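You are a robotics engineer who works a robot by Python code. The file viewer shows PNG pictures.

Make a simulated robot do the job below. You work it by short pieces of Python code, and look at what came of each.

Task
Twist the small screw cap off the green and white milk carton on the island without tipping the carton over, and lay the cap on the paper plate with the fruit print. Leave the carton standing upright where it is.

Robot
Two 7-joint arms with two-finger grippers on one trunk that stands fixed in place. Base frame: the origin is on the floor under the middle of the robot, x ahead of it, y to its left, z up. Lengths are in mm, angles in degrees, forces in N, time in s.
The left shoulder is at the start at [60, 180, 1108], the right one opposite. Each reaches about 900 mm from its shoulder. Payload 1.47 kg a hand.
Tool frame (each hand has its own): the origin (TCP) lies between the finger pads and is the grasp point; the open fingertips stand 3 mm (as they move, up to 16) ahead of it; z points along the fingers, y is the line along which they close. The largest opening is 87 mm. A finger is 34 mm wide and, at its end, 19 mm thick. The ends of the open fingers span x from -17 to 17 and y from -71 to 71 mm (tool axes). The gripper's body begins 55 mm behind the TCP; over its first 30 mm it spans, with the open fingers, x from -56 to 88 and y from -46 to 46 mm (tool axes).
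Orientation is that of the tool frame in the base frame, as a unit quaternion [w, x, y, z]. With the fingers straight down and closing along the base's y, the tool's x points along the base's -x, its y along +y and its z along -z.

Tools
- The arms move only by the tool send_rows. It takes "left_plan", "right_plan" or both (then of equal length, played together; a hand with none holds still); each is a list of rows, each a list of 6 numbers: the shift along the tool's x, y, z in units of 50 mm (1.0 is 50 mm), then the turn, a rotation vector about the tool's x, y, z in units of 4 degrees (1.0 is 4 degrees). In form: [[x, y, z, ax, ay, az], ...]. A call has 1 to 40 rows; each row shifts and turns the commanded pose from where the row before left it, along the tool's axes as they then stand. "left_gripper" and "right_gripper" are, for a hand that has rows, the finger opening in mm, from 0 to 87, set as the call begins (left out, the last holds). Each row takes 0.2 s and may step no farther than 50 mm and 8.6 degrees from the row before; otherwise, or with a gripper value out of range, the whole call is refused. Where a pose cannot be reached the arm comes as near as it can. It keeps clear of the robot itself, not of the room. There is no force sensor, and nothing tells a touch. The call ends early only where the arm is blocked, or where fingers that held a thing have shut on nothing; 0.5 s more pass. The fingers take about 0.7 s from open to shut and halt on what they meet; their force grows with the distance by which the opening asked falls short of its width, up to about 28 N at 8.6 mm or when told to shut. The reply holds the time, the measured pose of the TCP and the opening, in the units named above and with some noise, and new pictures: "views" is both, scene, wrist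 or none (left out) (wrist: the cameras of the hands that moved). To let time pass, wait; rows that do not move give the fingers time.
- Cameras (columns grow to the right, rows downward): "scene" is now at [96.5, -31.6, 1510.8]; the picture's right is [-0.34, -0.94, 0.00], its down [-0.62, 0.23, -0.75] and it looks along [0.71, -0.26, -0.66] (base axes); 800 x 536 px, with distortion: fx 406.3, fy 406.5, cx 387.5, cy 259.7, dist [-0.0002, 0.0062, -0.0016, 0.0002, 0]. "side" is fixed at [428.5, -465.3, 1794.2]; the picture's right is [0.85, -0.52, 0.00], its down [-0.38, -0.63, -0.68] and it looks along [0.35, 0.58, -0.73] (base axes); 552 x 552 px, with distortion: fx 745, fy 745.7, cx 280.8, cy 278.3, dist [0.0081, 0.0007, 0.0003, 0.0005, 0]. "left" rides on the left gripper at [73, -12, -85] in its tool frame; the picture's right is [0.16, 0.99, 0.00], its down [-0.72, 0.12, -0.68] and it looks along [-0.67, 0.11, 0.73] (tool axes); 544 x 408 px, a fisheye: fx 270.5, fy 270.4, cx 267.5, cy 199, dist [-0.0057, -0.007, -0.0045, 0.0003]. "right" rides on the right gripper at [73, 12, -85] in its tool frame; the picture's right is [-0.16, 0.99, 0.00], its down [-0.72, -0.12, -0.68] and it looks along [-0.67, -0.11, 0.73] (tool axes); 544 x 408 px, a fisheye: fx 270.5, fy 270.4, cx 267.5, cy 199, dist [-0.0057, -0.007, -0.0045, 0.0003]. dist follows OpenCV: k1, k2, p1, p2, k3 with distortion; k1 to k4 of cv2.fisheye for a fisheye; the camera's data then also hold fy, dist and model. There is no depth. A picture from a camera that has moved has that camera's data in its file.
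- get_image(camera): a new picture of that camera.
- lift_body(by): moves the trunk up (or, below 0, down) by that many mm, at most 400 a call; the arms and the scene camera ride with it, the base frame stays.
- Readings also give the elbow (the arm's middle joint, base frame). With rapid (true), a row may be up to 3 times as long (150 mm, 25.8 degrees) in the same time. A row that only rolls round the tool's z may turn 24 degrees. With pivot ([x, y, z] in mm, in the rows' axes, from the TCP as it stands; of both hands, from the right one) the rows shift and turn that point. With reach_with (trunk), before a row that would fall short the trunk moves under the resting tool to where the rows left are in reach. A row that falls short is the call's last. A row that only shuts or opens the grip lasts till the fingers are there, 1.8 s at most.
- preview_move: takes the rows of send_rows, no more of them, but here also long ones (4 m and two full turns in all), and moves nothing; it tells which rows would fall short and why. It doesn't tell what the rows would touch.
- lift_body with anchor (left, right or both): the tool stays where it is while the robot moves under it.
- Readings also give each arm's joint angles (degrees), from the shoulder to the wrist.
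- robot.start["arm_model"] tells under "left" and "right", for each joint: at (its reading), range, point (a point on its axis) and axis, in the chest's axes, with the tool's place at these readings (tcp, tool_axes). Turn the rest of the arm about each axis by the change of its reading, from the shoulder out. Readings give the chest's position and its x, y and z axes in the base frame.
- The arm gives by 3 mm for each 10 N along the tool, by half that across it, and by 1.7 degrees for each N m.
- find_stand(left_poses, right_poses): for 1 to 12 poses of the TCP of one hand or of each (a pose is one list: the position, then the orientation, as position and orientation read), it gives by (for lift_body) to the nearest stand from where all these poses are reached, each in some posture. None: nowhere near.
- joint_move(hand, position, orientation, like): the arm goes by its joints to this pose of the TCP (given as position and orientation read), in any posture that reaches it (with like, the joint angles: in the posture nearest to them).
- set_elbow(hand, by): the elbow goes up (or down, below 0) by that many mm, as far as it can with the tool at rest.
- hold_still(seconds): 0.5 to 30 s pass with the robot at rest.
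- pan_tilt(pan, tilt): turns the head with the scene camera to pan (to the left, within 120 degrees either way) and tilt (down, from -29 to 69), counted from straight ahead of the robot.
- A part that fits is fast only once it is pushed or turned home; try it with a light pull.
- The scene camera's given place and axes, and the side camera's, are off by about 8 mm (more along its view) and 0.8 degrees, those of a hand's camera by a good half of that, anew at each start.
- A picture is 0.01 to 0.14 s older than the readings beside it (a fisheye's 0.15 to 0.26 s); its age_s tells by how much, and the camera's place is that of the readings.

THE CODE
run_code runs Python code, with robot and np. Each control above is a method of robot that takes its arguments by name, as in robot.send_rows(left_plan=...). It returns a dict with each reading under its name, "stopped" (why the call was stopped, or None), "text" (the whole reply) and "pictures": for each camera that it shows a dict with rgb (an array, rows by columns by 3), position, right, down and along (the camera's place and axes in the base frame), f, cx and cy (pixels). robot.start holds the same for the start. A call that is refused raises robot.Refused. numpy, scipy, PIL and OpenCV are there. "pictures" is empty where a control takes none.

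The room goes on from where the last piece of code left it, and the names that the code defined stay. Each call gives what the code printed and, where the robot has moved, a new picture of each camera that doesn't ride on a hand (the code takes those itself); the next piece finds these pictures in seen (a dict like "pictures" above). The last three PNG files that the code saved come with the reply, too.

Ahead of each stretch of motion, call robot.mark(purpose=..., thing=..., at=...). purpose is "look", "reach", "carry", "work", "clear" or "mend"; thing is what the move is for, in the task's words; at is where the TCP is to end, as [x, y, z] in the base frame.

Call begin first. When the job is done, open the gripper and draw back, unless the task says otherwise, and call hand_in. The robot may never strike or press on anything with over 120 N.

Request:
begin()

```text
The code runs in /workdir/runs/start0.
t: 0.0
left_position: [478.0, 186.7, 1302.2]
left_orientation: [0.0, 0.0, 1.0, 0.001]
left_grip_width: 87.2
left_joint angles: [-13.1, 9.6, 4.4, 84.5, -19.8, 92.0, 17.8]
left_elbow: [156.3, 279.6, 1449.4]
right_position: [421.4, -200.0, 1377.7]
right_orientation: [0.0, 0.0, 1.0, 0.0]
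right_grip_width: 86.8
right_joint angles: [-11.3, 3.2, 10.7, 79.4, -19.8, 104.4, 18.2]
right_elbow: [113.7, -289.8, 1455.1]
trunk travel left (down, up): [-107.0, 123.0]
chest position: [29.7, -1.3, 1108.4]
chest axes: [[1.0, -0.0002, 0.0], [0.0002, 1.0, 0.0], [0.0, 0.0, 1.0]]
head pan, tilt: [-20.1, 41.1]
at 0 s; pictures: scene, side
```

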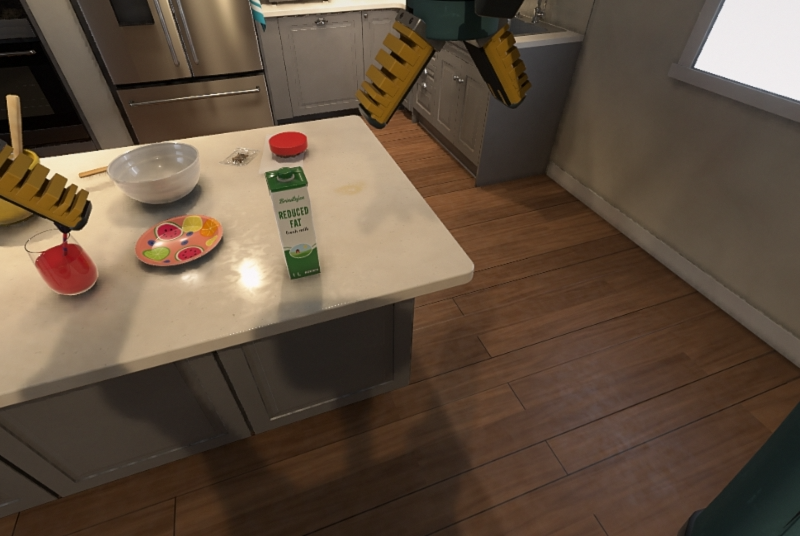

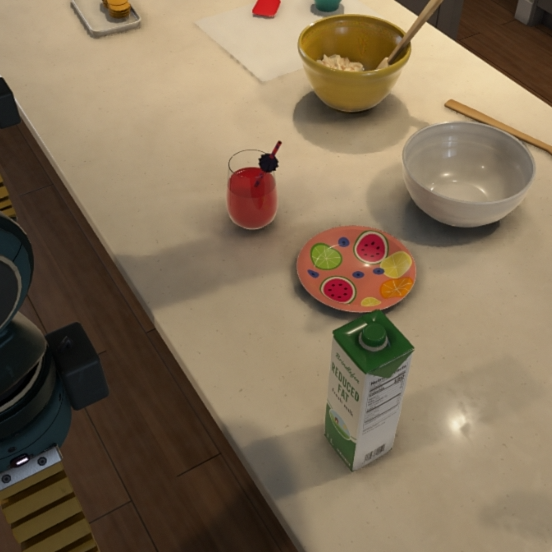

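```python
import numpy as np, cv2
from PIL import Image
S=robot.start
print(S.keys())
print(S['arm_model'])
for k,p in S['pictures'].items():
    print(k,{a:(b if a!='rgb' else b.shape) for a,b in p.items()})
def crop(p,box,s,name):
    im=Image.fromarray(p['rgb']).crop(box)
    im=im.resize((im.width*s,im.height*s),Image.BICUBIC); im.save(name)
crop(S['pictures']['scene'],(240,150,350,290),7,'a.png')
crop(S['pictures']['side'],(300,295,440,485),6,'b.png')
l=robot.get_image(camera='left');r=robot.get_image(camera='right')
print(l['text'])
Image.fromarray(np.hstack([l['pictures']['left']['rgb'],r['pictures']['right']['rgb']])).save('c.png')
```

```text
dict_keys(['stopped', 'text', 't', 'left_position', 'left_orientation', 'left_grip_width', 'left_joint angles', 'left_elbow', 'right_position', 'right_orientation', 'right_grip_width', 'right_joint angles', 'right_elbow', 'trunk travel left (down, up)', 'chest position', 'chest axes', 'head pan, tilt', 'pictures', 'arm_model'])
{'left': {'at': [-13.06, 9.65, 4.35, 84.54, -19.84, 91.95, 17.77], 'range': [[-129.0, 129.0], [-84.0, 118.0], [-147.0, 147.0], [2.0, 147.0], [-164.0, 164.0], [-115.0, 115.0], [-172.0, 172.0]], 'point': [[30.0, 122.9, -155.6], [30.0, 179.7, 0.0], [47.8, 212.7, 102.6], [124.7, 277.2, 339.8], [229.8, 256.9, 378.7], [447.2, 187.2, 386.5], [447.2, 187.2, 316.5]], 'axis': [[0.0, 0.3429, 0.9394], [0.226, 0.9151, -0.334], [-0.1632, -0.3025, -0.9391], [0.2983, 0.8922, -0.3392], [-0.9517, 0.3052, -0.0342], [0.3054, 0.9522, 0.0], [-0.0001, 0.0, 1.0]], 'slides': [False, False, False, False, False, False, False], 'tcp': [447.2, 187.2, 194.1], 'tool_axes': [[-1.0, 0.0002, -0.0001], [0.0002, 1.0, 0.0], [0.0001, 0.0, -1.0]]}, 'right': {'at': [-11.26, 3.22, 10.71, 79.41, -19.78, 104.36, 18.22], 'range': [[-129.0, 129.0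], [-84.0, 118.0], [-147.0, 147.0], [2.0, 147.0], [-164.0, 164.0], [-115.0, 115.0], [-172.0, 172.0]], 'point': [[30.0, -122.9, -155.6], [30.0, -179.7, 0.0], [36.0, -216.0, 102.8], [84.8, -286.7, 345.6], [179.4, -268.9, 406.5], [389.7, -199.8, 463.2], [389.7, -199.7, 393.2]], 'axis': [[0.0, 0.3429, -0.9394], [-0.1953, 0.9213, 0.3363], [0.0551, -0.3321, 0.9417], [-0.3738, 0.8676, 0.3278], [0.9202, 0.3027, 0.248], [-0.3125, 0.9499, 0.0001], [0.0001, 0.0001, -1.0]], 'slides': [False, False, False, False, False, False, False], 'tcp': [389.7, -199.7, 270.8], 'tool_axes': [[-1.0, 0.0002, -0.0001], [0.0002, 1.0, 0.0001], [0.0001, 0.0001, -1.0]]}}
scene {'position': array([  96.5,  -31.6, 1510.8]), 'right': array([-0.3431, -0.9393,  0.    ]), 'down': array([-0.6178,  0.2256, -0.7532]), 'along': array([ 0.7075, -0.2584, -0.6578]), 'f': 406.3, 'cx': 387.5, 'cy': 259.7, 'fy': 406.5, 'dist': array([-0.0002,  0.0062, -0.0016,  0.0002,  0.    ]), 'model': 'radial', 'age_s': 0.051, 'rgb': (536, 800, 3)}
right {'position': array([ 346.3, -187.8, 1462.6]), 'right': array([ 1.578e-01,  9.875e-01, -3.000e-04]), 'down': array([ 0.7233, -0.1154,  0.6809]), 'along': array([ 0.6723, -0.1077, -0.7325]), 'f': 270.5, 'cx': 267.5, 'cy': 199.0, 'fy': 270.4, 'dist': array([-0.0057, -0.007 , -0.0045,  0.0003]), 'model': 'fisheye', 'age_s': 0.175, 'rgb': (408, 544, 3)}
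left {'position': array([ 404.8,  175.6, 1387.6]), 'right': array([-1.581e-01,  9.874e-01, -7.000e-04]), 'down': array([0.7235, 0.1163, 0.6805]), 'along': array([ 0.672 ,  0.1071, -0.7327]), 'f': 270.5, 'cx': 267.5, 'cy': 199.0, 'fy': 270.4, 'dist': array([-0.0057, -0.007 , -0.0045,  0.0003]), 'model': 'fisheye', 'age_s': 0.253, 'rgb': (408, 544, 3)}
side {'position': array([ 428.5, -465.3, 1794.2]), 'right': array([ 0.8549, -0.5189,  0.    ]), 'down': array([-0.3807, -0.6272, -0.6794]), 'along': array([ 0.3525,  0.5808, -0.7337]), 'f': 745.0, 'cx': 280.8, 'cy': 278.3, 'fy': 745.7, 'dist': array([0.0081, 0.0007, 0.0003, 0.0005, 0.    ]), 'model': 'radial', 'age_s': 0.047, 'rgb': (552, 552, 3)}
taken
at 0 s; pictures: a.png, b.png, c.png
```

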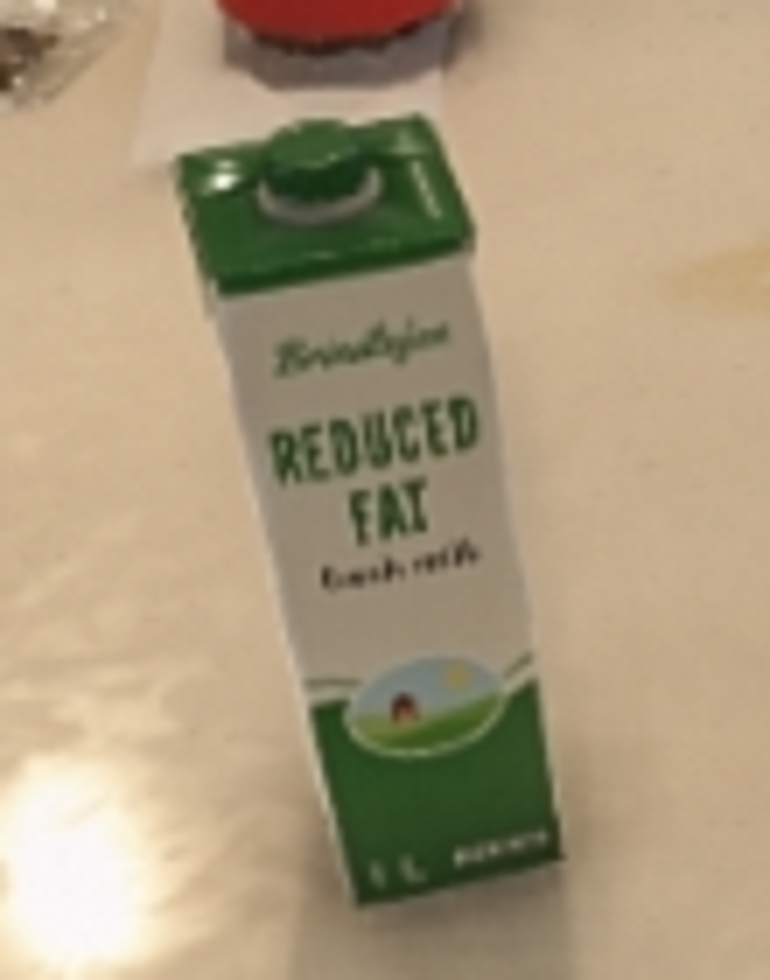

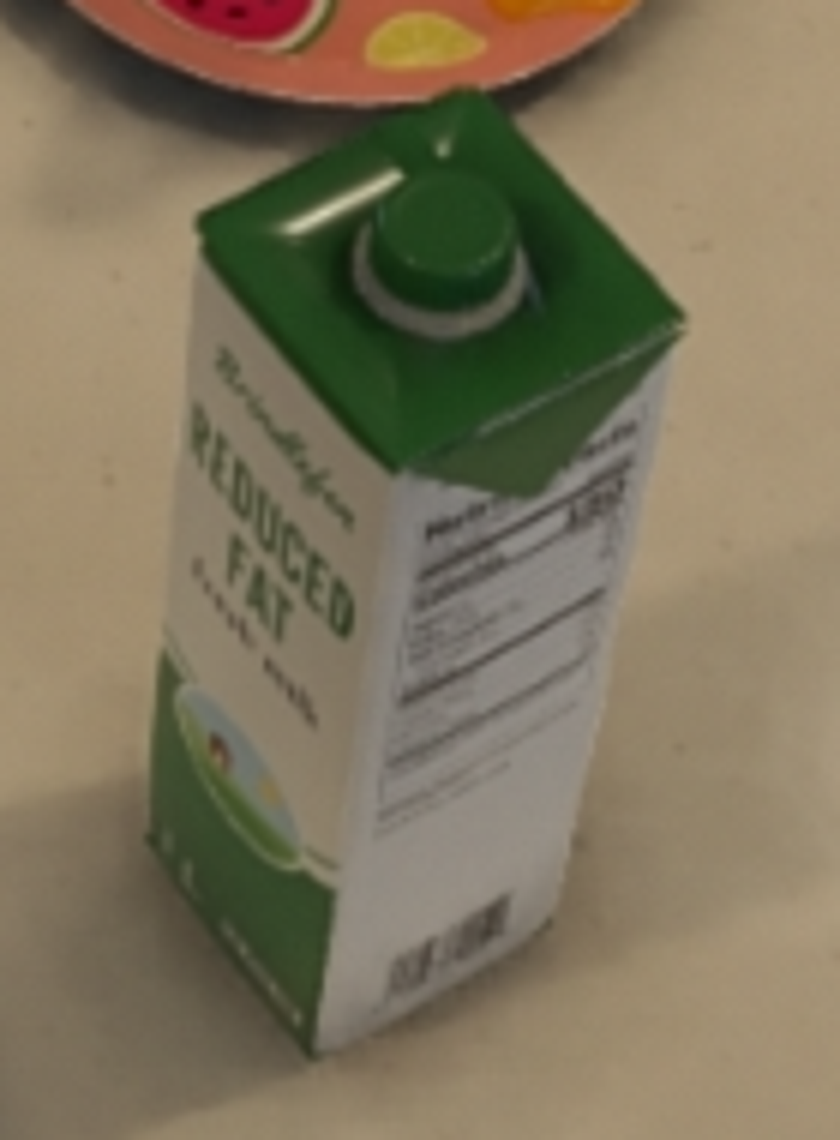

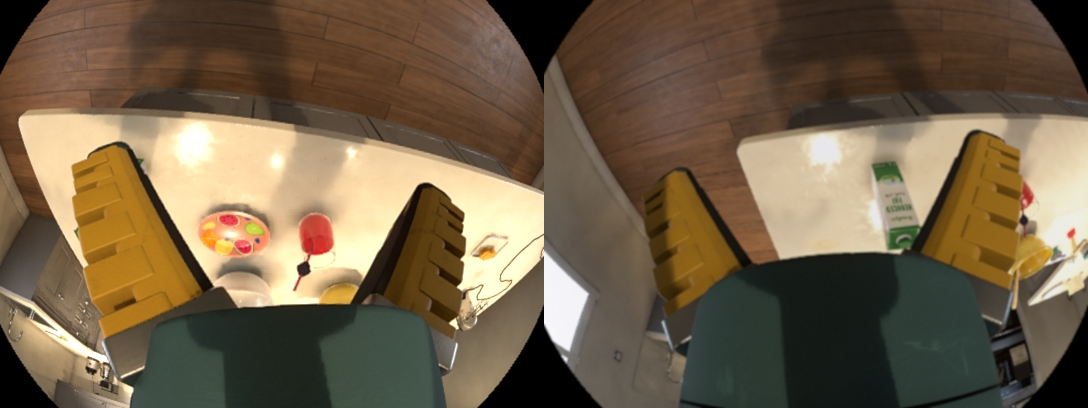

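```python
from scipy.spatial.transform import Rotation as Rot
def KK(p): return np.array([[p['f'],0,p['cx']],[0,p.get('fy',p['f']),p['cy']],[0,0,1.]])
def RR(p):
    M=np.array([p['right'],p['down'],p['along']],float); u,s,v=np.linalg.svd(M); return u@v
def ray(p,uv):
    a=np.array([[uv]],float)
    if p['model']=='fisheye': n=cv2.fisheye.undistortPoints(a,KK(p),np.array(p['dist'],float))
    else: n=cv2.undistortPoints(a,KK(p),np.array(p['dist'],float))
    d=RR(p).T@np.array([n[0,0,0],n[0,0,1],1]); return np.array(p['position'],float),d/np.linalg.norm(d)
def proj(p,X):
    X=np.atleast_2d(np.array(X,float)); C=(X-p['position'])@RR(p).T
    if p['model']=='fisheye': uv,_=cv2.fisheye.projectPoints(C.reshape(-1,1,3),np.zeros(3),np.zeros(3),KK(p),np.array(p['dist'],float))
    else: uv,_=cv2.projectPoints(C.reshape(-1,1,3),np.zeros(3),np.zeros(3),KK(p),np.array(p['dist'],float))
    return uv.reshape(-1,2)
def tri(*obs):
    A=np.zeros((3,3));b=np.zeros(3);rs=[ray(p,uv) for p,uv in obs]
    for o,d in rs:
        M=np.eye(3)-np.outer(d,d);A+=M;b+=M@o
    X=np.linalg.solve(A,b)
    return X,[round(float(np.linalg.norm(np.cross(X-o,d))),1) for o,d in rs]
def onz(p,uv,z):
    o,d=ray(p,uv); return o+d*(z-o[2])/d[2]
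np.set_printoptions(precision=1,suppress=True)
sc=S['pictures']['scene'];sd=S['pictures']['side']
A=lambda x,y:(240+(x+.5)/7-.5,150+(y+.5)/7-.5)
B=lambda x,y:(300+(x+.5)/6-.5,295+(y+.5)/6-.5)
pts={'botFL':(A(355,908),B(145,843)),'botFR':(A(566,858),B(315,1060)),'topFL':(A(215,283),B(197,222)),'topFR':(A(474,238),B(398,455)),
'topBL':(A(177,157),B(472,86)),'topBR':(A(425,113),B(686,320)),'cap':(A(316,143),B(445,222)),'greenFL':(A(219,299),B(200,250)),'greenFR':(A(472,253),B(397,474))}
P={}
for k,(a,b) in pts.items():
    P[k],e=tri((sc,a),(sd,b));print(k,P[k],e)
print('plate',tri((sc,(179,240)),(sd,(356,268))))
print('berry',tri((sc,(64,229)),(sd,(268,162))))
crop(sc,(120,200,240,280),8,'a.png');crop(sd,(285,215,430,325),7,'b.png')
crop(r['pictures']['right'],(300,150,400,270),8,'c.png')
```

```text
botFL [748.2 -49.1 918.2] [2.8, 2.8]
botFR [ 749.3 -113.1  918. ] [3.8, 3.8]
topFL [ 750.   -47.8 1135. ] [3.6, 3.6]
topFR [ 749.7 -112.5 1135.8] [4.8, 4.8]
topBL [ 813.9  -47.6 1136.6] [2.8, 2.8]
topBR [ 813.3 -114.2 1137.6] [2.7, 2.7]
cap [ 781.1  -81.4 1151.5] [3.1, 3.1]
greenFL [ 750.4  -48.7 1129.1] [2.5, 2.5]
greenFR [ 750.2 -112.2 1130.6] [4.0, 4.0]
plate (array([955.4, 170.9, 929.8]), [4.1, 4.1])
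berry (array([ 894.4,  338.8, 1049.6]), [7.8, 7.8])
at 0 s; pictures: a.png, b.png, c.png
```

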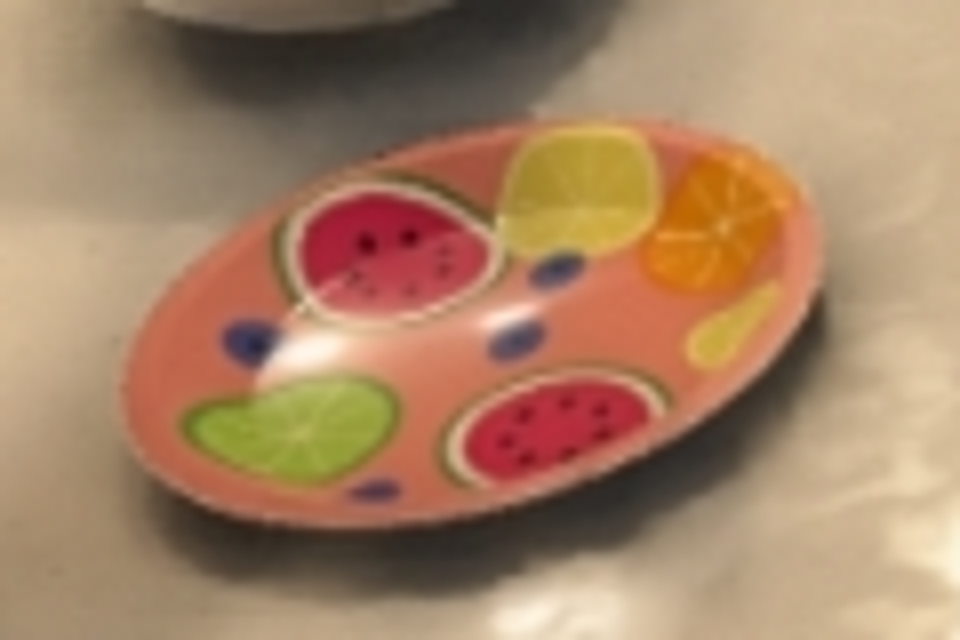

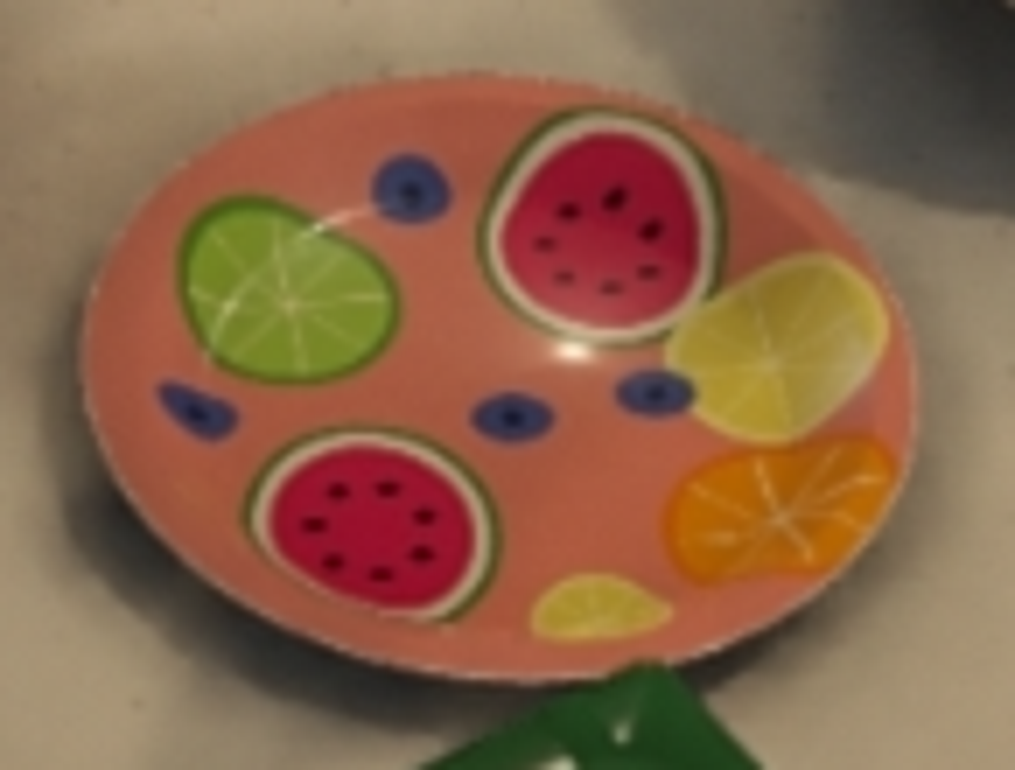

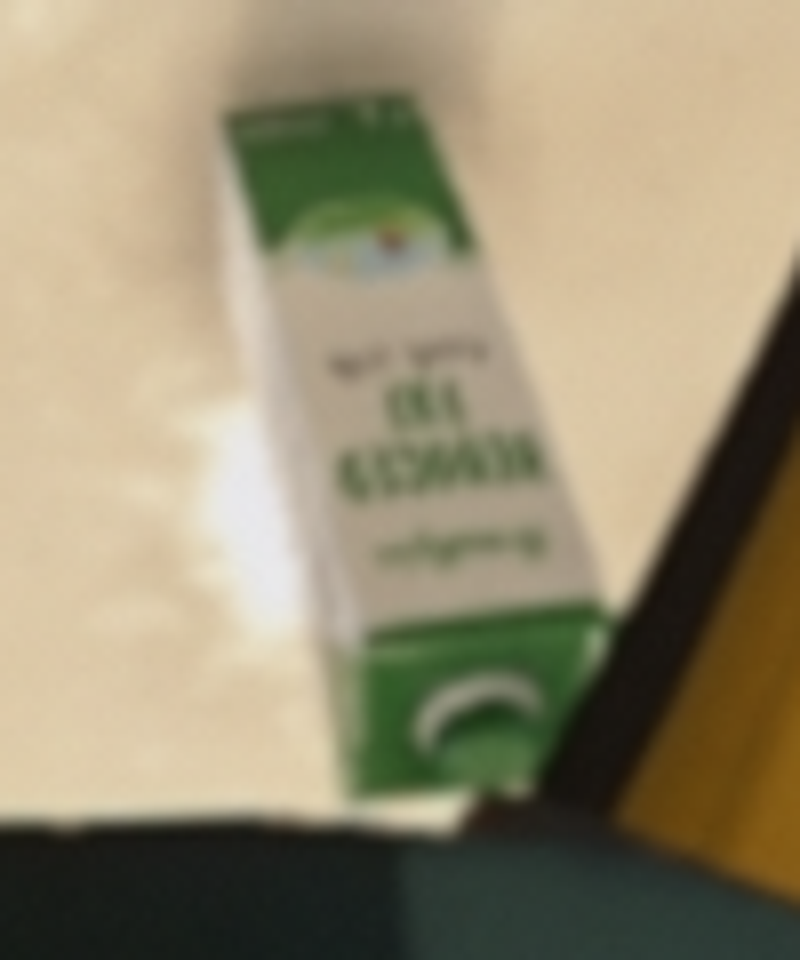

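```python
A2=lambda x,y:(120+(x+.5)/8-.5,200+(y+.5)/8-.5)
B2=lambda x,y:(285+(x+.5)/7-.5,215+(y+.5)/7-.5)
pp={'bb_mid':(A2(517,340),B2(512,417)),'bb_r':(A2(557,270),B2(655,393)),'bb_far':(A2(253,344),B2(411,191)),'bb_near':(A2(374,491),B2(197,412)),'lime':(A2(299,433),B2(289,304)),'orange':(A2(722,230),B2(779,518)),'lemon':(A2(579,208),B2(772,368))}
for k,(a,b) in pp.items():
    P[k],e=tri((sc,a),(sd,b));print(k,P[k],e)
from scipy.optimize import least_squares
rimA=[A2(*q) for q in [(120,385),(160,480),(330,528),(560,485),(740,375),(825,245),(760,150),(600,118),(400,150),(220,245)]]
rimB=[B2(*q) for q in [(82,360),(150,205),(300,105),(480,72),(700,120),(860,240),(918,390),(850,550),(520,685),(300,640),(150,515)]]
def circ(pts):
    pts=np.array(pts)[:,:2];r_=least_squares(lambda v:np.linalg.norm(pts-v[:2],axis=1)-v[2],[*pts.mean(0),50]);return r_.x,np.abs(r_.fun).max()
for z in (925,930,935,940,945):
    print(z,circ([onz(sc,q,z) for q in rimA]),circ([onz(sd,q,z) for q in rimB]))
for q in [(0,396),(200,343),(400,292),(470,268)]: print('edge',onz(sc,q,918))
for q in [(150,310),(300,545),(20,108)]: print('edge side',onz(sd,q,918))
C=lambda x,y:(300+(x+.5)/8-.5,150+(y+.5)/8-.5)
rp=r['pictures']['right'];lp=l['pictures']['left']
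for k,q in {'botFL':C(416,90),'botFR':C(222,108),'greenFL':C(603,598),'greenFR':C(362,632),'cap':C(490,762)}.items(): print(k,proj(rp,P[k]),np.array(q))
crop(sc,(340,0,560,140),5,'a.png');crop(lp,(0,100,544,408),2,'b.png');crop(sc,(0,120,130,300),6,'c.png')
```

```text
bb_mid [953.2 162.2 923.5] [4.8, 4.8]
bb_r [985.8 151.6 923. ] [5.0, 5.0]
bb_far [974.  233.  925.7] [4.8, 4.8]
bb_near [890.2 197.  927.9] [5.1, 5.1]
lime [930.4 219.4 922.7] [4.7, 4.7]
orange [984.3 103.8 926.7] [4.9, 4.9]
lemon [1013.3  144.2  924.3] [4.1, 4.1]
925 (array([965.5, 167.8,  95.2]), np.float64(3.4229662518000765)) (array([963.6, 182.5,  96.1]), np.float64(1.9779997785934569))
930 (array([958.1, 166.1,  94.4]), np.float64(3.393750083367621)) (array([960.5, 178.7,  95.5]), np.float64(1.9666215051476428))
935 (array([950.7, 164.4,  93.6]), np.float64(3.364533916635324)) (array([957.4, 175. ,  95. ]), np.float64(1.955243221067704))
940 (array([943.3, 162.7,  92.8]), np.float64(3.335317745627677)) (array([954.3, 171.3,  94.4]), np.float64(1.9438649472743919))
945 (array([935.9, 161. ,  92. ]), np.float64(3.3061015790696615)) (array([951.3, 167.6,  93.9]), np.float64(1.9324866639787928))
edge [634.4 430.1 918. ]
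edge [635.7 130.1 918. ]
edge [ 631.6 -254.1  918. ]
edge [ 647. -423.  918.]
edge side [642.5 276.1 918. ]
edge side [ 642.5 -157.1  918. ]
edge side [641.  905.7 918. ]
botFL [[347.4 160.8]] [351.6 160.8]
botFR [[322.6 163.8]] [327.3 163.1]
greenFL [[370.4 224.2]] [374.9 224.3]
greenFR [[339.4 228.8]] [344.8 228.6]
cap [[355.6 244.8]] [360.8 244.8]
at 0 s; pictures: a.png, b.png, c.png
```

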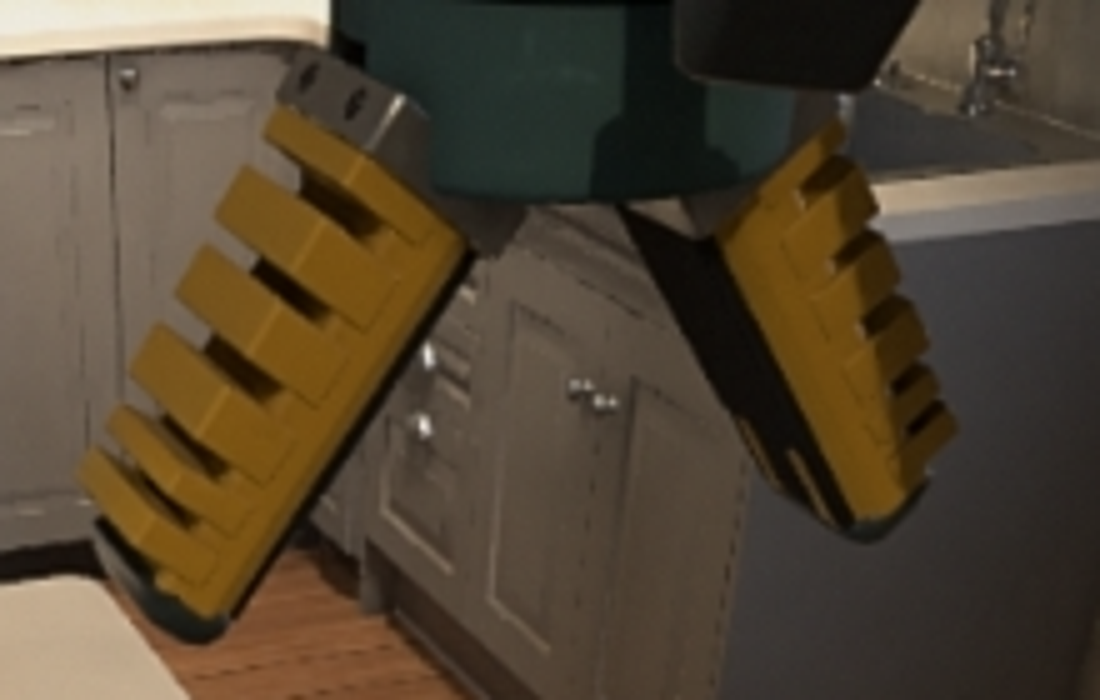

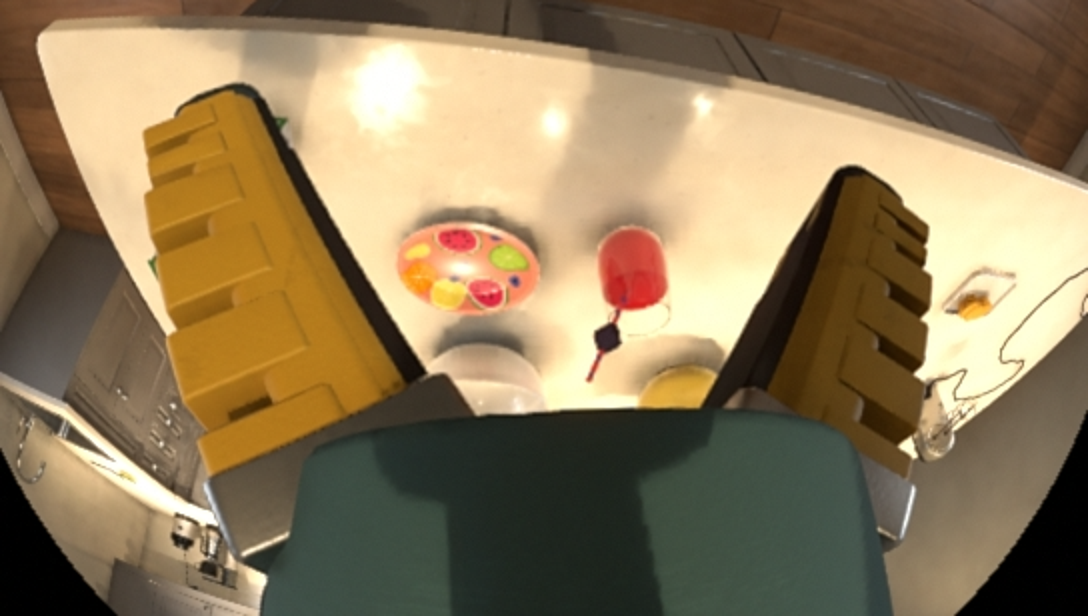

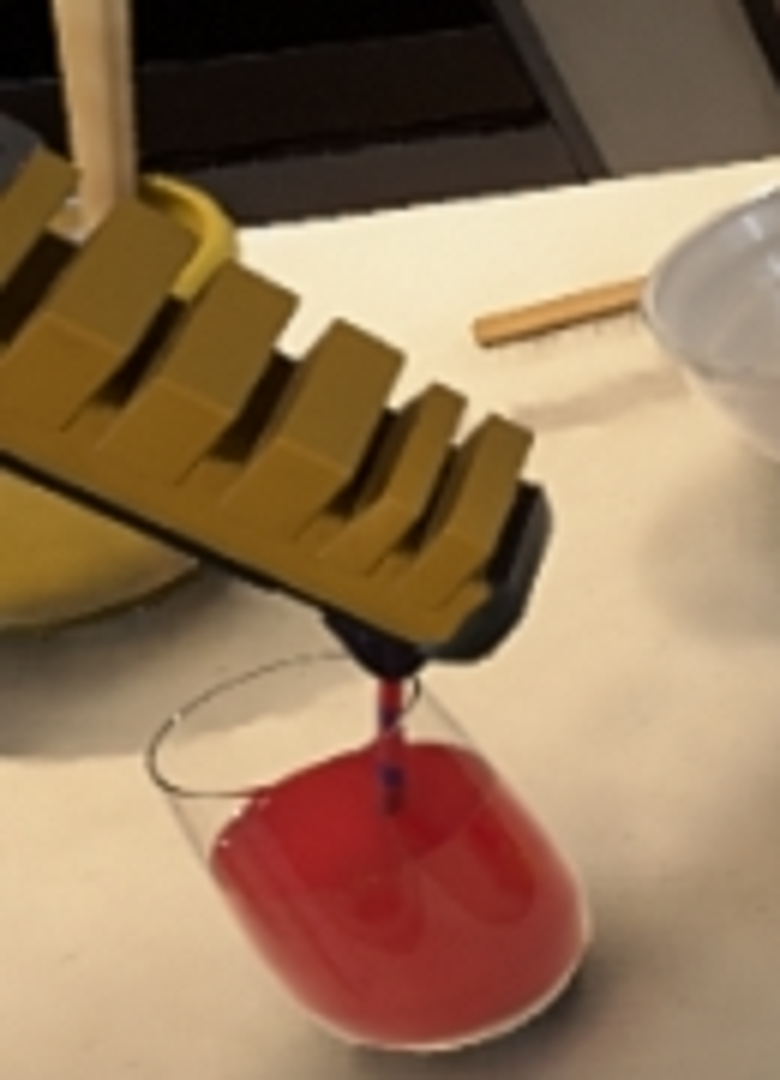

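```python
def q2R(q): return Rot.from_quat([q[1],q[2],q[3],q[0]]).as_matrix()
def R2q(R):
    q=Rot.from_matrix(R).as_quat(); return [float(q[3]),float(q[0]),float(q[1]),float(q[2])]
def tool_x(p,uv,pos,q,x):
    o,d=ray(p,uv);R=q2R(q);o=R.T@(o-pos);d=R.T@d;return o+d*(x-o[0])/d[0]
D=lambda x,y:((x+.5)/2-.5,100+(y+.5)/2-.5)
print(l.keys())
for q in [(425,372),(345,235),(270,110),(255,90),(238,83),(180,107),(145,130),(770,385),(805,275),(838,178),(852,165),(890,185),(928,230)]:
    print(q,tool_x(lp,D(*q),np.array(S['left_position']),S['left_orientation'],17))
AM=S['arm_model']
def fk(h,q,chest=np.array([29.7,-1.3,1108.4]),allp=False):
    m=AM[h];R=np.eye(3);t=np.zeros(3);ps=[]
    for i in range(7):
        a=np.array(m['axis'][i]);a=a/np.linalg.norm(a);p=np.array(m['point'][i])
        ps.append(R@p+t+chest)
        Ri=Rot.from_rotvec(a*np.radians(q[i]-m['at'][i])).as_matrix()
        t=R@(p-Ri@p)+t;R=R@Ri
    X=R@np.array(m['tcp'])+t+chest;Rt=R@np.array(m['tool_axes']).T
    return (X,Rt,ps) if allp else (X,Rt)
for e in (2,5,10,15,20,30,40):
    q=list(AM['left']['at']);q[3]=e;_,_,ps=fk('left',q,allp=True);print(e,np.linalg.norm(ps[5]-ps[1]))
def ori(psi,phi,up=True):
    psi,phi=np.radians([psi,phi]);z=np.array([np.cos(psi)*np.cos(phi),np.sin(psi)*np.cos(phi),-np.sin(phi)])
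    y=np.array([-np.sin(psi),np.cos(psi),0])*(-1 if up else 1);return np.column_stack([np.cross(y,z),y,z])
for phi in (30,35,40):
    for x in (900,910,920,930):
        try:
            o=robot.find_stand(left_poses=[[x,168,946]+R2q(ori(0,phi))]);print(phi,x,o['text'])
        except robot.Refused as e: print(e)
```

```text
dict_keys(['stopped', 'text', 'taken', 'pictures'])
(425, 372) [ 17.  -14.9 -55.7]
(345, 235) [ 17.  -28.9 -36.2]
(270, 110) [ 17.  -51.3  -8.9]
(255, 90) [ 17.  -57.2  -2.7]
(238, 83) [ 17.  -62.1  -0.7]
(180, 107) [ 17.  -71.  -10.3]
(145, 130) [ 17.  -74.8 -18.2]
(770, 385) [ 17.   29.6 -55.1]
(805, 275) [ 17.   42.7 -34.8]
(838, 178) [17.  63.8 -6.2]
(852, 165) [17.  71.3 -0.1]
(890, 185) [17.  81.1 -5.1]
(928, 230) [ 17.   85.4 -19.2]
2 701.2301056267618
5 702.6337295055744
10 703.9043597203838
15 703.8371766691341
20 702.4323088432448
30 695.6228202445981
40 683.5279715271437
30 900 by: None
30 910 by: None
30 920 by: None
30 930 by: None
35 900 by: None
35 910 by: None
35 920 by: None
35 930 by: None
40 900 by: None
40 910 by: None
40 920 by: None
40 930 by: None
at 0 s; pictures: scene, side
```

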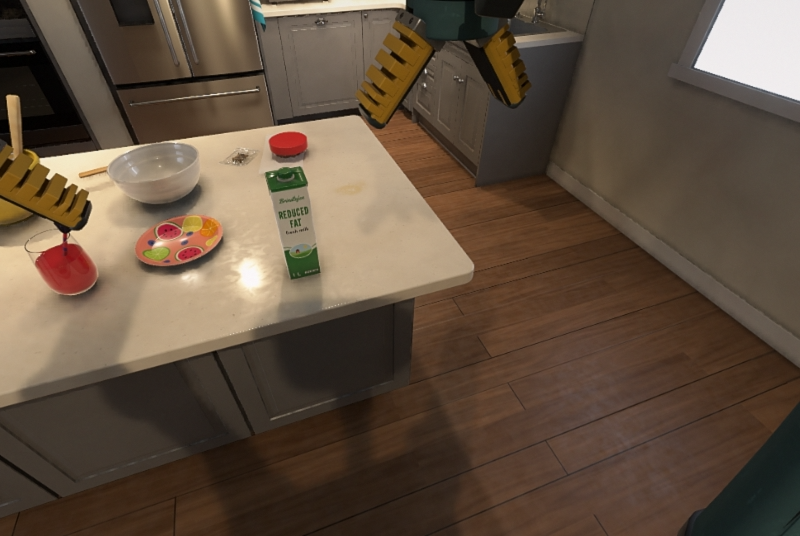

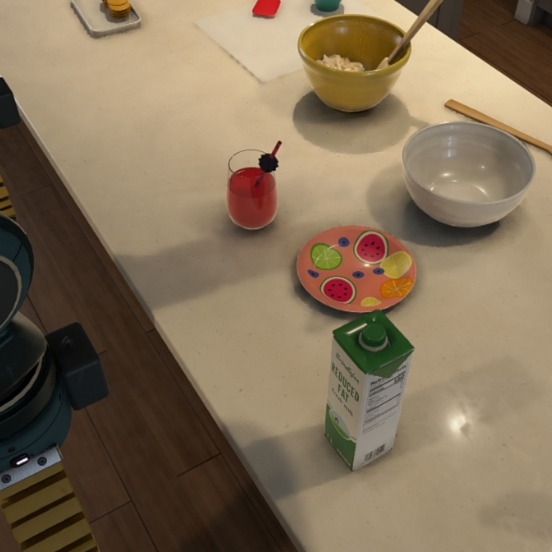

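```python
import time
t0=time.time()
def fs(h,poses):
    try: return robot.find_stand(**{h+'_poses':[[float(v) for v in p]+R2q(R) for p,R in poses]})['text']
    except robot.Refused as e: return 'REF '+str(e)
for up in (True,False):
  for phi in (0,15,30,45):
    print(up,phi,[(x,fs('left',[([x,168,946],ori(0,phi,up))])) for x in (800,860,890,920,950)])
print(time.time()-t0)
print('down at cap',fs('right',[([781,-81,1155],ori(0,90,False))]),fs('left',[([781,-81,1155],ori(0,90,False))]))
print('down at plate',fs('left',[([950,168,946],ori(0,90,False))]))
```

```text
True 0 [(800, 'by: -100.0'), (860, 'by: -100.0'), (890, 'by: -100.0'), (920, 'by: None'), (950, 'by: None')]
True 15 [(800, 'by: 0.0'), (860, 'by: -100.0'), (890, 'by: -100.0'), (920, 'by: None'), (950, 'by: None')]
True 30 [(800, 'by: 0.0'), (860, 'by: 0.0'), (890, 'by: 0.0'), (920, 'by: None'), (950, 'by: None')]
True 45 [(800, 'by: 0.0'), (860, 'by: 0.0'), (890, 'by: None'), (920, 'by: None'), (950, 'by: None')]
False 0 [(800, 'by: -100.0'), (860, 'by: -100.0'), (890, 'by: -100.0'), (920, 'by: None'), (950, 'by: None')]
False 15 [(800, 'by: 0.0'), (860, 'by: -100.0'), (890, 'by: -100.0'), (920, 'by: None'), (950, 'by: None')]
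False 30 [(800, 'by: 0.0'), (860, 'by: 0.0'), (890, 'by: 0.0'), (920, 'by: None'), (950, 'by: None')]
False 45 [(800, 'by: 0.0'), (860, 'by: 0.0'), (890, 'by: None'), (920, 'by: None'), (950, 'by: None')]
5.3560099601745605
down at cap by: None by: None
down at plate by: None
at 0 s; pictures: scene, side
```

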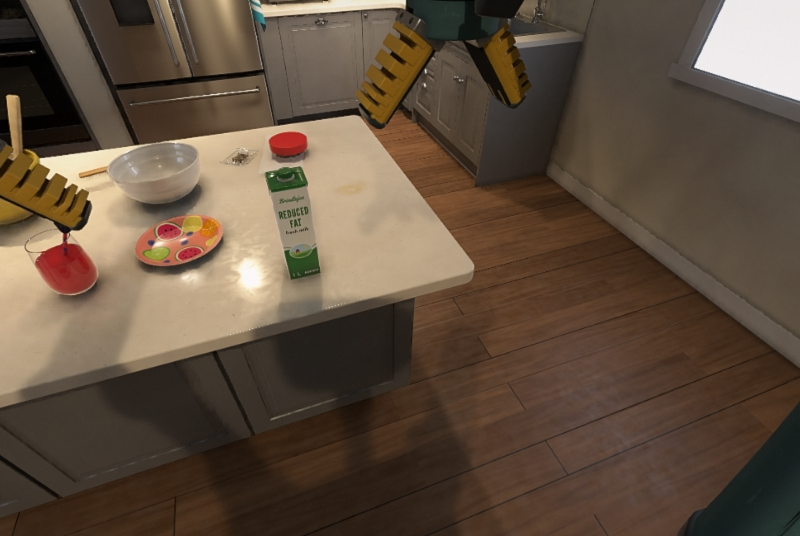

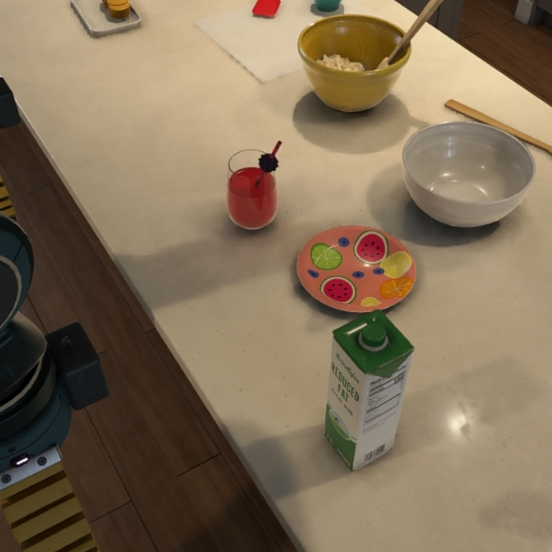

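```python
def rows_from(poses,p0,R0):
    rows=[];p=np.array(p0,float);R=R0
    for pn,Rn in poses:
        rows.append([float(v) for v in np.r_[R.T@(np.array(pn)-p)/50,np.degrees(Rot.from_matrix(R.T@Rn).as_rotvec())/4]]);p=np.array(pn,float);R=Rn
    return rows
pL=np.array(S['left_position']);RL=q2R(S['left_orientation']);pR=np.array(S['right_position']);RRt=q2R(S['right_orientation'])
poses=[([700,170,1100],ori(0,30,False)),([850,168,946],ori(0,30,False))]+[([x,168,946],ori(0,30,False)) for x in range(880,945,5)]
o=robot.preview_move(left_plan=rows_from(poses,pL,RL));print(o['text']);print(o.keys())
```

```text
left hand would fall short: row 14, 15 (row 14: joint 7 at its end (1 is at the shoulder); short by 7.0 mm and 0.0 degrees; no clear posture reaches the last pose from here; with reach_with the robot looks for a place from which the rows are in reach)
dict_keys(['stopped', 'text', 'left hand would fall short', 'pictures'])
at 0 s; pictures: scene, side
```

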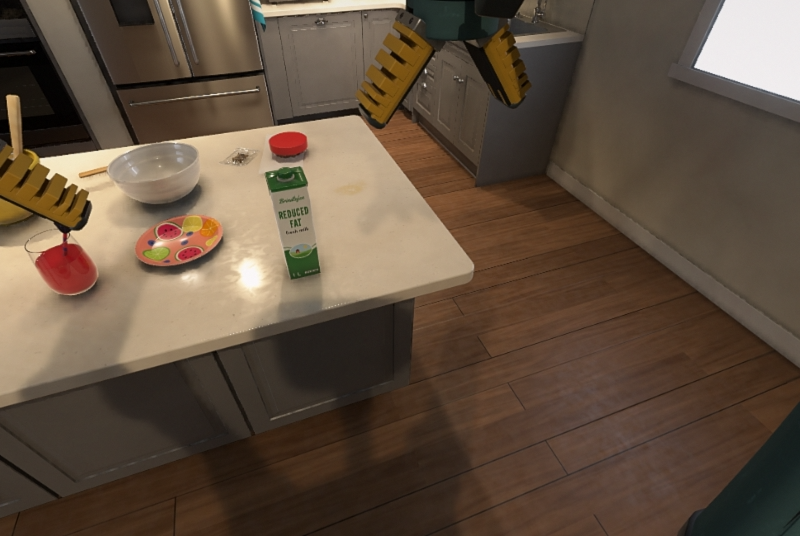

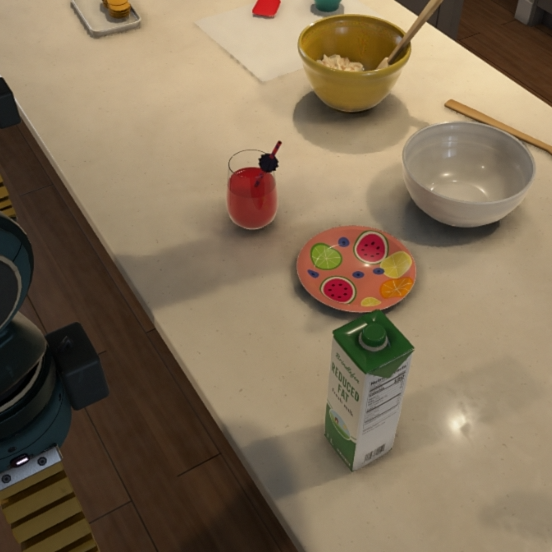

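```python
def swivel(h,q):
    _,_,ps=fk(h,q,allp=True);s,e,w=ps[1],ps[3],ps[5];u=(w-s)/np.linalg.norm(w-s)
    dn=np.array([0,0,-1.]);dn-=u*(dn@u);dn/=np.linalg.norm(dn);out=np.cross(u,dn)*(1 if h=='left' else -1)
    v=e-s;return np.degrees(np.arctan2(v@out,v@dn))
def ik(h,p,R,q0,sw=None,bounds=True,reg=0.002):
    rg=np.array(AM[h]['range']);q0=np.array(q0,float)
    def f(q):
        X,Rt=fk(h,q);e=np.r_[X-p,np.degrees(Rot.from_matrix(R.T@Rt).as_rotvec())*3,(q-q0)*reg]
        if sw is not None: e=np.r_[e,((swivel(h,q)-sw+180)%360-180)*.3]
        return e
    s=least_squares(f,np.clip(q0,rg[:,0]+.1,rg[:,1]-.1) if bounds else q0,bounds=(rg[:,0],rg[:,1]) if bounds else (-np.inf,np.inf),max_nfev=60)
    return s.x,np.linalg.norm(s.fun[:6])
print(swivel('left',AM['left']['at']),swivel('right',AM['right']['at']))
rng=np.random.default_rng(0)
def allik(h,p,R,sw,n=14):
    rg=np.array(AM[h]['range']);out=[]
    for i in range(n):
        q,e=ik(h,p,R,rng.uniform(rg[:,0],rg[:,1])*.8,sw)
        if e<.5 and abs(swivel(h,q)-sw)<3 and not any(np.abs(q-o).max()<5 for o in out): out.append(q)
    return out
cap0=np.array([781,-78,1160.])
for sw in (20,70,130):
    for q in allik('left',cap0,ori(-20,32),sw):
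        qa=q;qb=q
        for d in (15,30,45):
            qa,_=ik('left',cap0,ori(-20-d,32),qa,sw,False);qb,_=ik('left',cap0,ori(-20+d,32),qb,sw,False)
        print('L',sw,qa,q,qb)
for sw in (30,70,130):
    for q in allik('right',np.array([755,-78,1040.]),ori(0,5,False),sw): print('R',sw,q,fk('right',q,allp=True)[2][3])
```

```text
152.46948597710715 147.71842473619114
L 20 [  -0.1   96.8  140.2   43.  -117.5   79.1 -217.9] [  -1.4  107.8  137.5   68.3 -164.    80.1 -168. ] [ -18.9  104.   141.3   44.2 -205.8   89.6 -132.2]
L 20 [ -0.1  96.8 140.2  43.   62.5 -79.1 -37.9] [ -2.  108.3 138.8  68.3  15.  -80.3  11.3] [-18.9 104.  141.3  44.2 -25.8 -89.6  47.7]
L 70 [  7.6  81.5  93.2  43.  108.6 -60.7 -36.3] [  9.9  84.7  94.6  68.3  48.8 -65.   36.6] [-10.8  88.4  93.5  44.2  20.7 -90.4  66.7]
L 70 [   7.6   81.5   93.2   43.   -71.4   60.7 -216.3] [   9.9   84.7   94.6   68.3 -131.2   65.  -143.4] [ -10.8   88.4   93.5   44.2 -159.3   90.4 -113.3]
L 130 [ -2.   63.3  33.5  43.  177.7 -47.3 -58. ] [ -3.3  55.8  38.2  68.3  88.  -33.3  52.8] [-20.   69.6  35.1  44.2  74.5 -73.7  82. ]
L 130 [  -2.    63.3   33.5   43.    -2.3   47.3 -238. ] [  -3.3   55.8   38.2   68.3  -92.    33.3 -127.2] [ -20.    69.6   35.1   44.2 -105.5   73.7  -98. ]
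R 70 [  38.1   96.5   83.2   97.9   -5.1  -62.  -106.1] [ 366.9 -347.2  999.4]
R 130 [ 16.1  59.4  35.1  97.9   7.9 -60.8 -53.3] [ 381.6 -301.9 1233.4]
at 0 s; pictures: none, as the robot has not moved
```

```python
def jpath(h,q0,q1,n=11):
    P0=fk(h,q0)[0];P1=fk(h,q1)[0];u=(P1-P0);L=np.linalg.norm(u);u/=L
    for s in np.linspace(0,1,n):
        X,Rt,ps=fk(h,np.array(q0)*(1-s)+np.array(q1)*s,allp=True);t=np.clip((X-P0)@u,0,L)
        print('  ',round(s,2),X,'dev',round(np.linalg.norm(X-P0-t*u)),'wrist',ps[5],'elb',ps[3])
qR,e=ik('right',np.array([670,-78,1048.]),ori(0,3,False),[38,96,83,98,-5,-62,-106],75);print(qR,e);jpath('right',AM['right']['at'],qR)
Rl=ori(-60,32);pl=cap0-Rl[:,2]*70
qL,e=ik('left',pl,Rl,[7,81,93,43,108,-60,-36],60);print(pl,qL,e);jpath('left',AM['left']['at'],qL)
# rows-only alternative
poses=[(pl,Rl),(cap0,ori(-65,32)),(cap0,ori(-20,32)),(cap0,ori(25,32))]
print(robot.preview_move(left_plan=rows_from(poses,pL,RL))['text'])
poses=[([670,-78,1048.],ori(0,3,False)),([755,-78,1045.],ori(0,3,False))]
print(robot.preview_move(right_plan=rows_from(poses,pR,RRt))['text'])
```

```text
[  44.    92.4   78.3  116.3   -7.2  -73.9 -101.1] 2.8661275974467422e-05
   0.0 [ 419.4 -201.  1379.2] dev 0 wrist [ 419.4 -201.1 1571.6] elb [ 114.5 -288.  1454. ]
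   0.1 [ 497.4 -140.4 1306.6] dev 34 wrist [ 481.3 -160.3 1497.3] elb [ 169.5 -279.5 1443.3]
   0.2 [ 553.8  -79.2 1231.8] dev 63 wrist [ 525.9 -129.4 1415.4] elb [ 222.3 -278.3 1421.4]
   0.3 [ 590.1  -20.2 1164.9] dev 96 wrist [ 552.4 -106.2 1332.9] elb [ 270.3 -283.9 1389.4]
   0.4 [ 611.7   32.  1114.4] dev 131 wrist [ 562.4  -88.6 1256. ] elb [ 311.1 -295.1 1348.5]
   0.5 [ 625.8   71.1 1083.9] dev 159 wrist [ 559.   -75.1 1189.6] elb [ 343.1 -310.6 1300.2]
   0.6 [ 638.7   90.6 1071.6] dev 173 wrist [ 546.5  -65.1 1136.8] elb [ 364.9 -328.5 1246.3]
   0.7 [ 653.2   85.2 1070.8] dev 166 wrist [ 529.1  -59.1 1098.7] elb [ 375.9 -346.9 1188.4]
   0.8 [ 667.6   52.7 1072.2] dev 133 wrist [ 510.4  -58.2 1074.6] elb [ 376.  -363.8 1128.4]
   0.9 [ 675.8   -4.2 1066.6] dev 76 wrist [ 493.   -64.1 1062.1] elb [ 365.9 -377.3 1068.2]
   1.0 [ 670.  -78. 1048.] dev 0 wrist [ 477.9  -77.9 1058. ] elb [ 346.4 -385.7 1009.4]
[ 751.3  -26.6 1197.1] [ 17.3  82.1 105.1  60.7  93.9 -65.7 -21.2] 9.804745361868614e-05
   0.0 [ 476.9  185.9 1302.5] dev 0 wrist [ 476.9  185.9 1494.9] elb [ 154.4  275.9 1448.2]
   0.1 [ 527.1   68.6 1291. ] dev 66 wrist [ 505.1  129.1 1472.3] elb [ 196.5  262.6 1437.3]
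   0.2 [ 557.7  -39.8 1301.6] dev 141 wrist [ 526.5   80.9 1448.2] elb [ 236.5  252.4 1420.2]
   0.3 [ 581.1 -121.6 1333. ] dev 209 wrist [ 542.6   42.6 1425.7] elb [ 273.7  245.5 1397.6]
   0.4 [ 610.5 -166.1 1373.2] dev 254 wrist [ 555.9   15.3 1406.4] elb [ 307.4  241.7 1370.2]
   0.5 [ 652.4 -172.6 1403.8] dev 267 wrist [ 568.7    0.1 1391. ] elb [ 337.1  240.9 1338.8]
   0.6 [ 702.9 -150.1 1407.3] dev 247 wrist [ 583.2   -2.3 1378.3] elb [ 362.4  242.6 1303.8]
   0.7 [ 749.3 -113.6 1376.8] dev 200 wrist [ 600.9    8.4 1366.1] elb [ 382.9  246.6 1266. ]
   0.8 [ 776.8  -77.7 1319.3] dev 135 wrist [ 622.    32.1 1351.2] elb [ 398.4  252.4 1225.6]
   0.9 [ 777.   -49.6 1252.9] dev 66 wrist [ 645.7   68.1 1330. ] elb [ 408.7  259.3 1183.3]
   1.0 [ 751.3  -26.6 1197.1] dev 0 wrist [ 669.7  114.7 1299. ] elb [ 413.5  266.9 1139.5]
left hand would fall short: row 4 (row 4: joint 7 at its end (1 is at the shoulder); short by 1.0 mm and 22.0 degrees; another posture of the arm reaches the last pose; with reach_with the robot looks for a place from which the rows are in reach)
every row is in reach
at 0 s; pictures: scene, side
```

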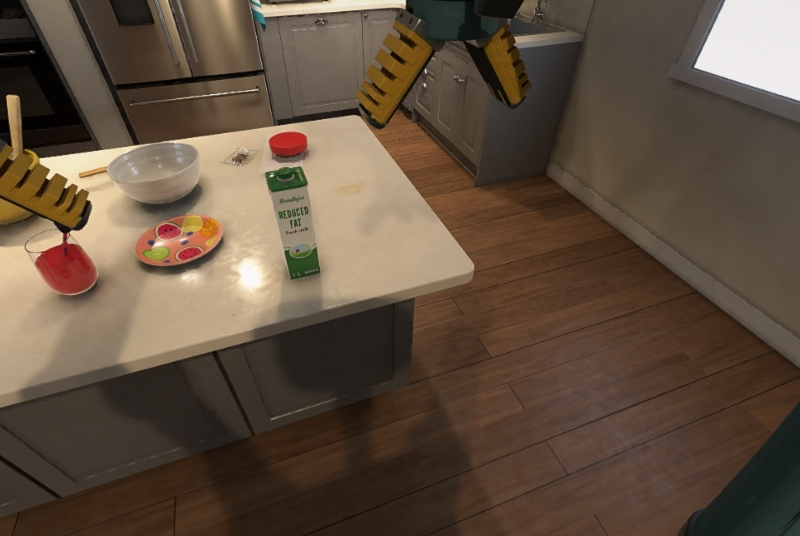

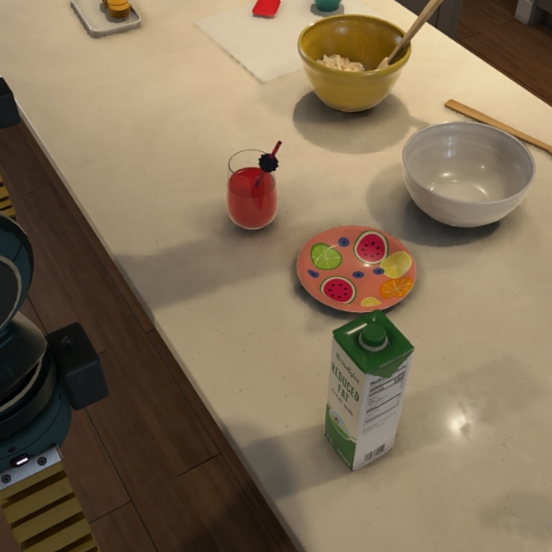

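```python
from PIL import ImageDraw
def overlay(p,box,s,name,lines=(),dots=()):
    im=Image.fromarray(p['rgb']).crop(box);im=im.resize((im.width*s,im.height*s),Image.BICUBIC);d=ImageDraw.Draw(im)
    tr=lambda X:[tuple((u-np.array(box[:2])+.5)*s-.5) for u in proj(p,X)]
    for X,c in lines: d.line(tr(X),fill=c,width=1)
    for X,c in dots:
        for u in tr(X): d.ellipse([u[0]-2,u[1]-2,u[0]+2,u[1]+2],fill=c)
    if name: im.save(name)
    return im
sdb=dict(sd);sdb['rgb']=(255*(sd['rgb']/255.)**.55).astype(np.uint8)
ax=[pR+RRt@np.array([0,0,-z]) for z in (0,55,85,120,160,192)]
overlay(sdb,(0,200,160,552),4,'a.png',[(ax,'red')],[(ax,'yellow'),([pR+RRt@np.array([-56,0,-z]) for z in (55,85,120)],'cyan')])
ax=[pL+RL@np.array([0,0,-z]) for z in (0,55,85,120,160,192)]
overlay(sdb,(0,50,80,240),6,'b.png',[(ax,'red')],[(ax,'yellow'),([pL+RL@np.array([-56,0,-z]) for z in (55,85,120)],'cyan')])
```

```text
at 0 s; pictures: a.png, b.png
```

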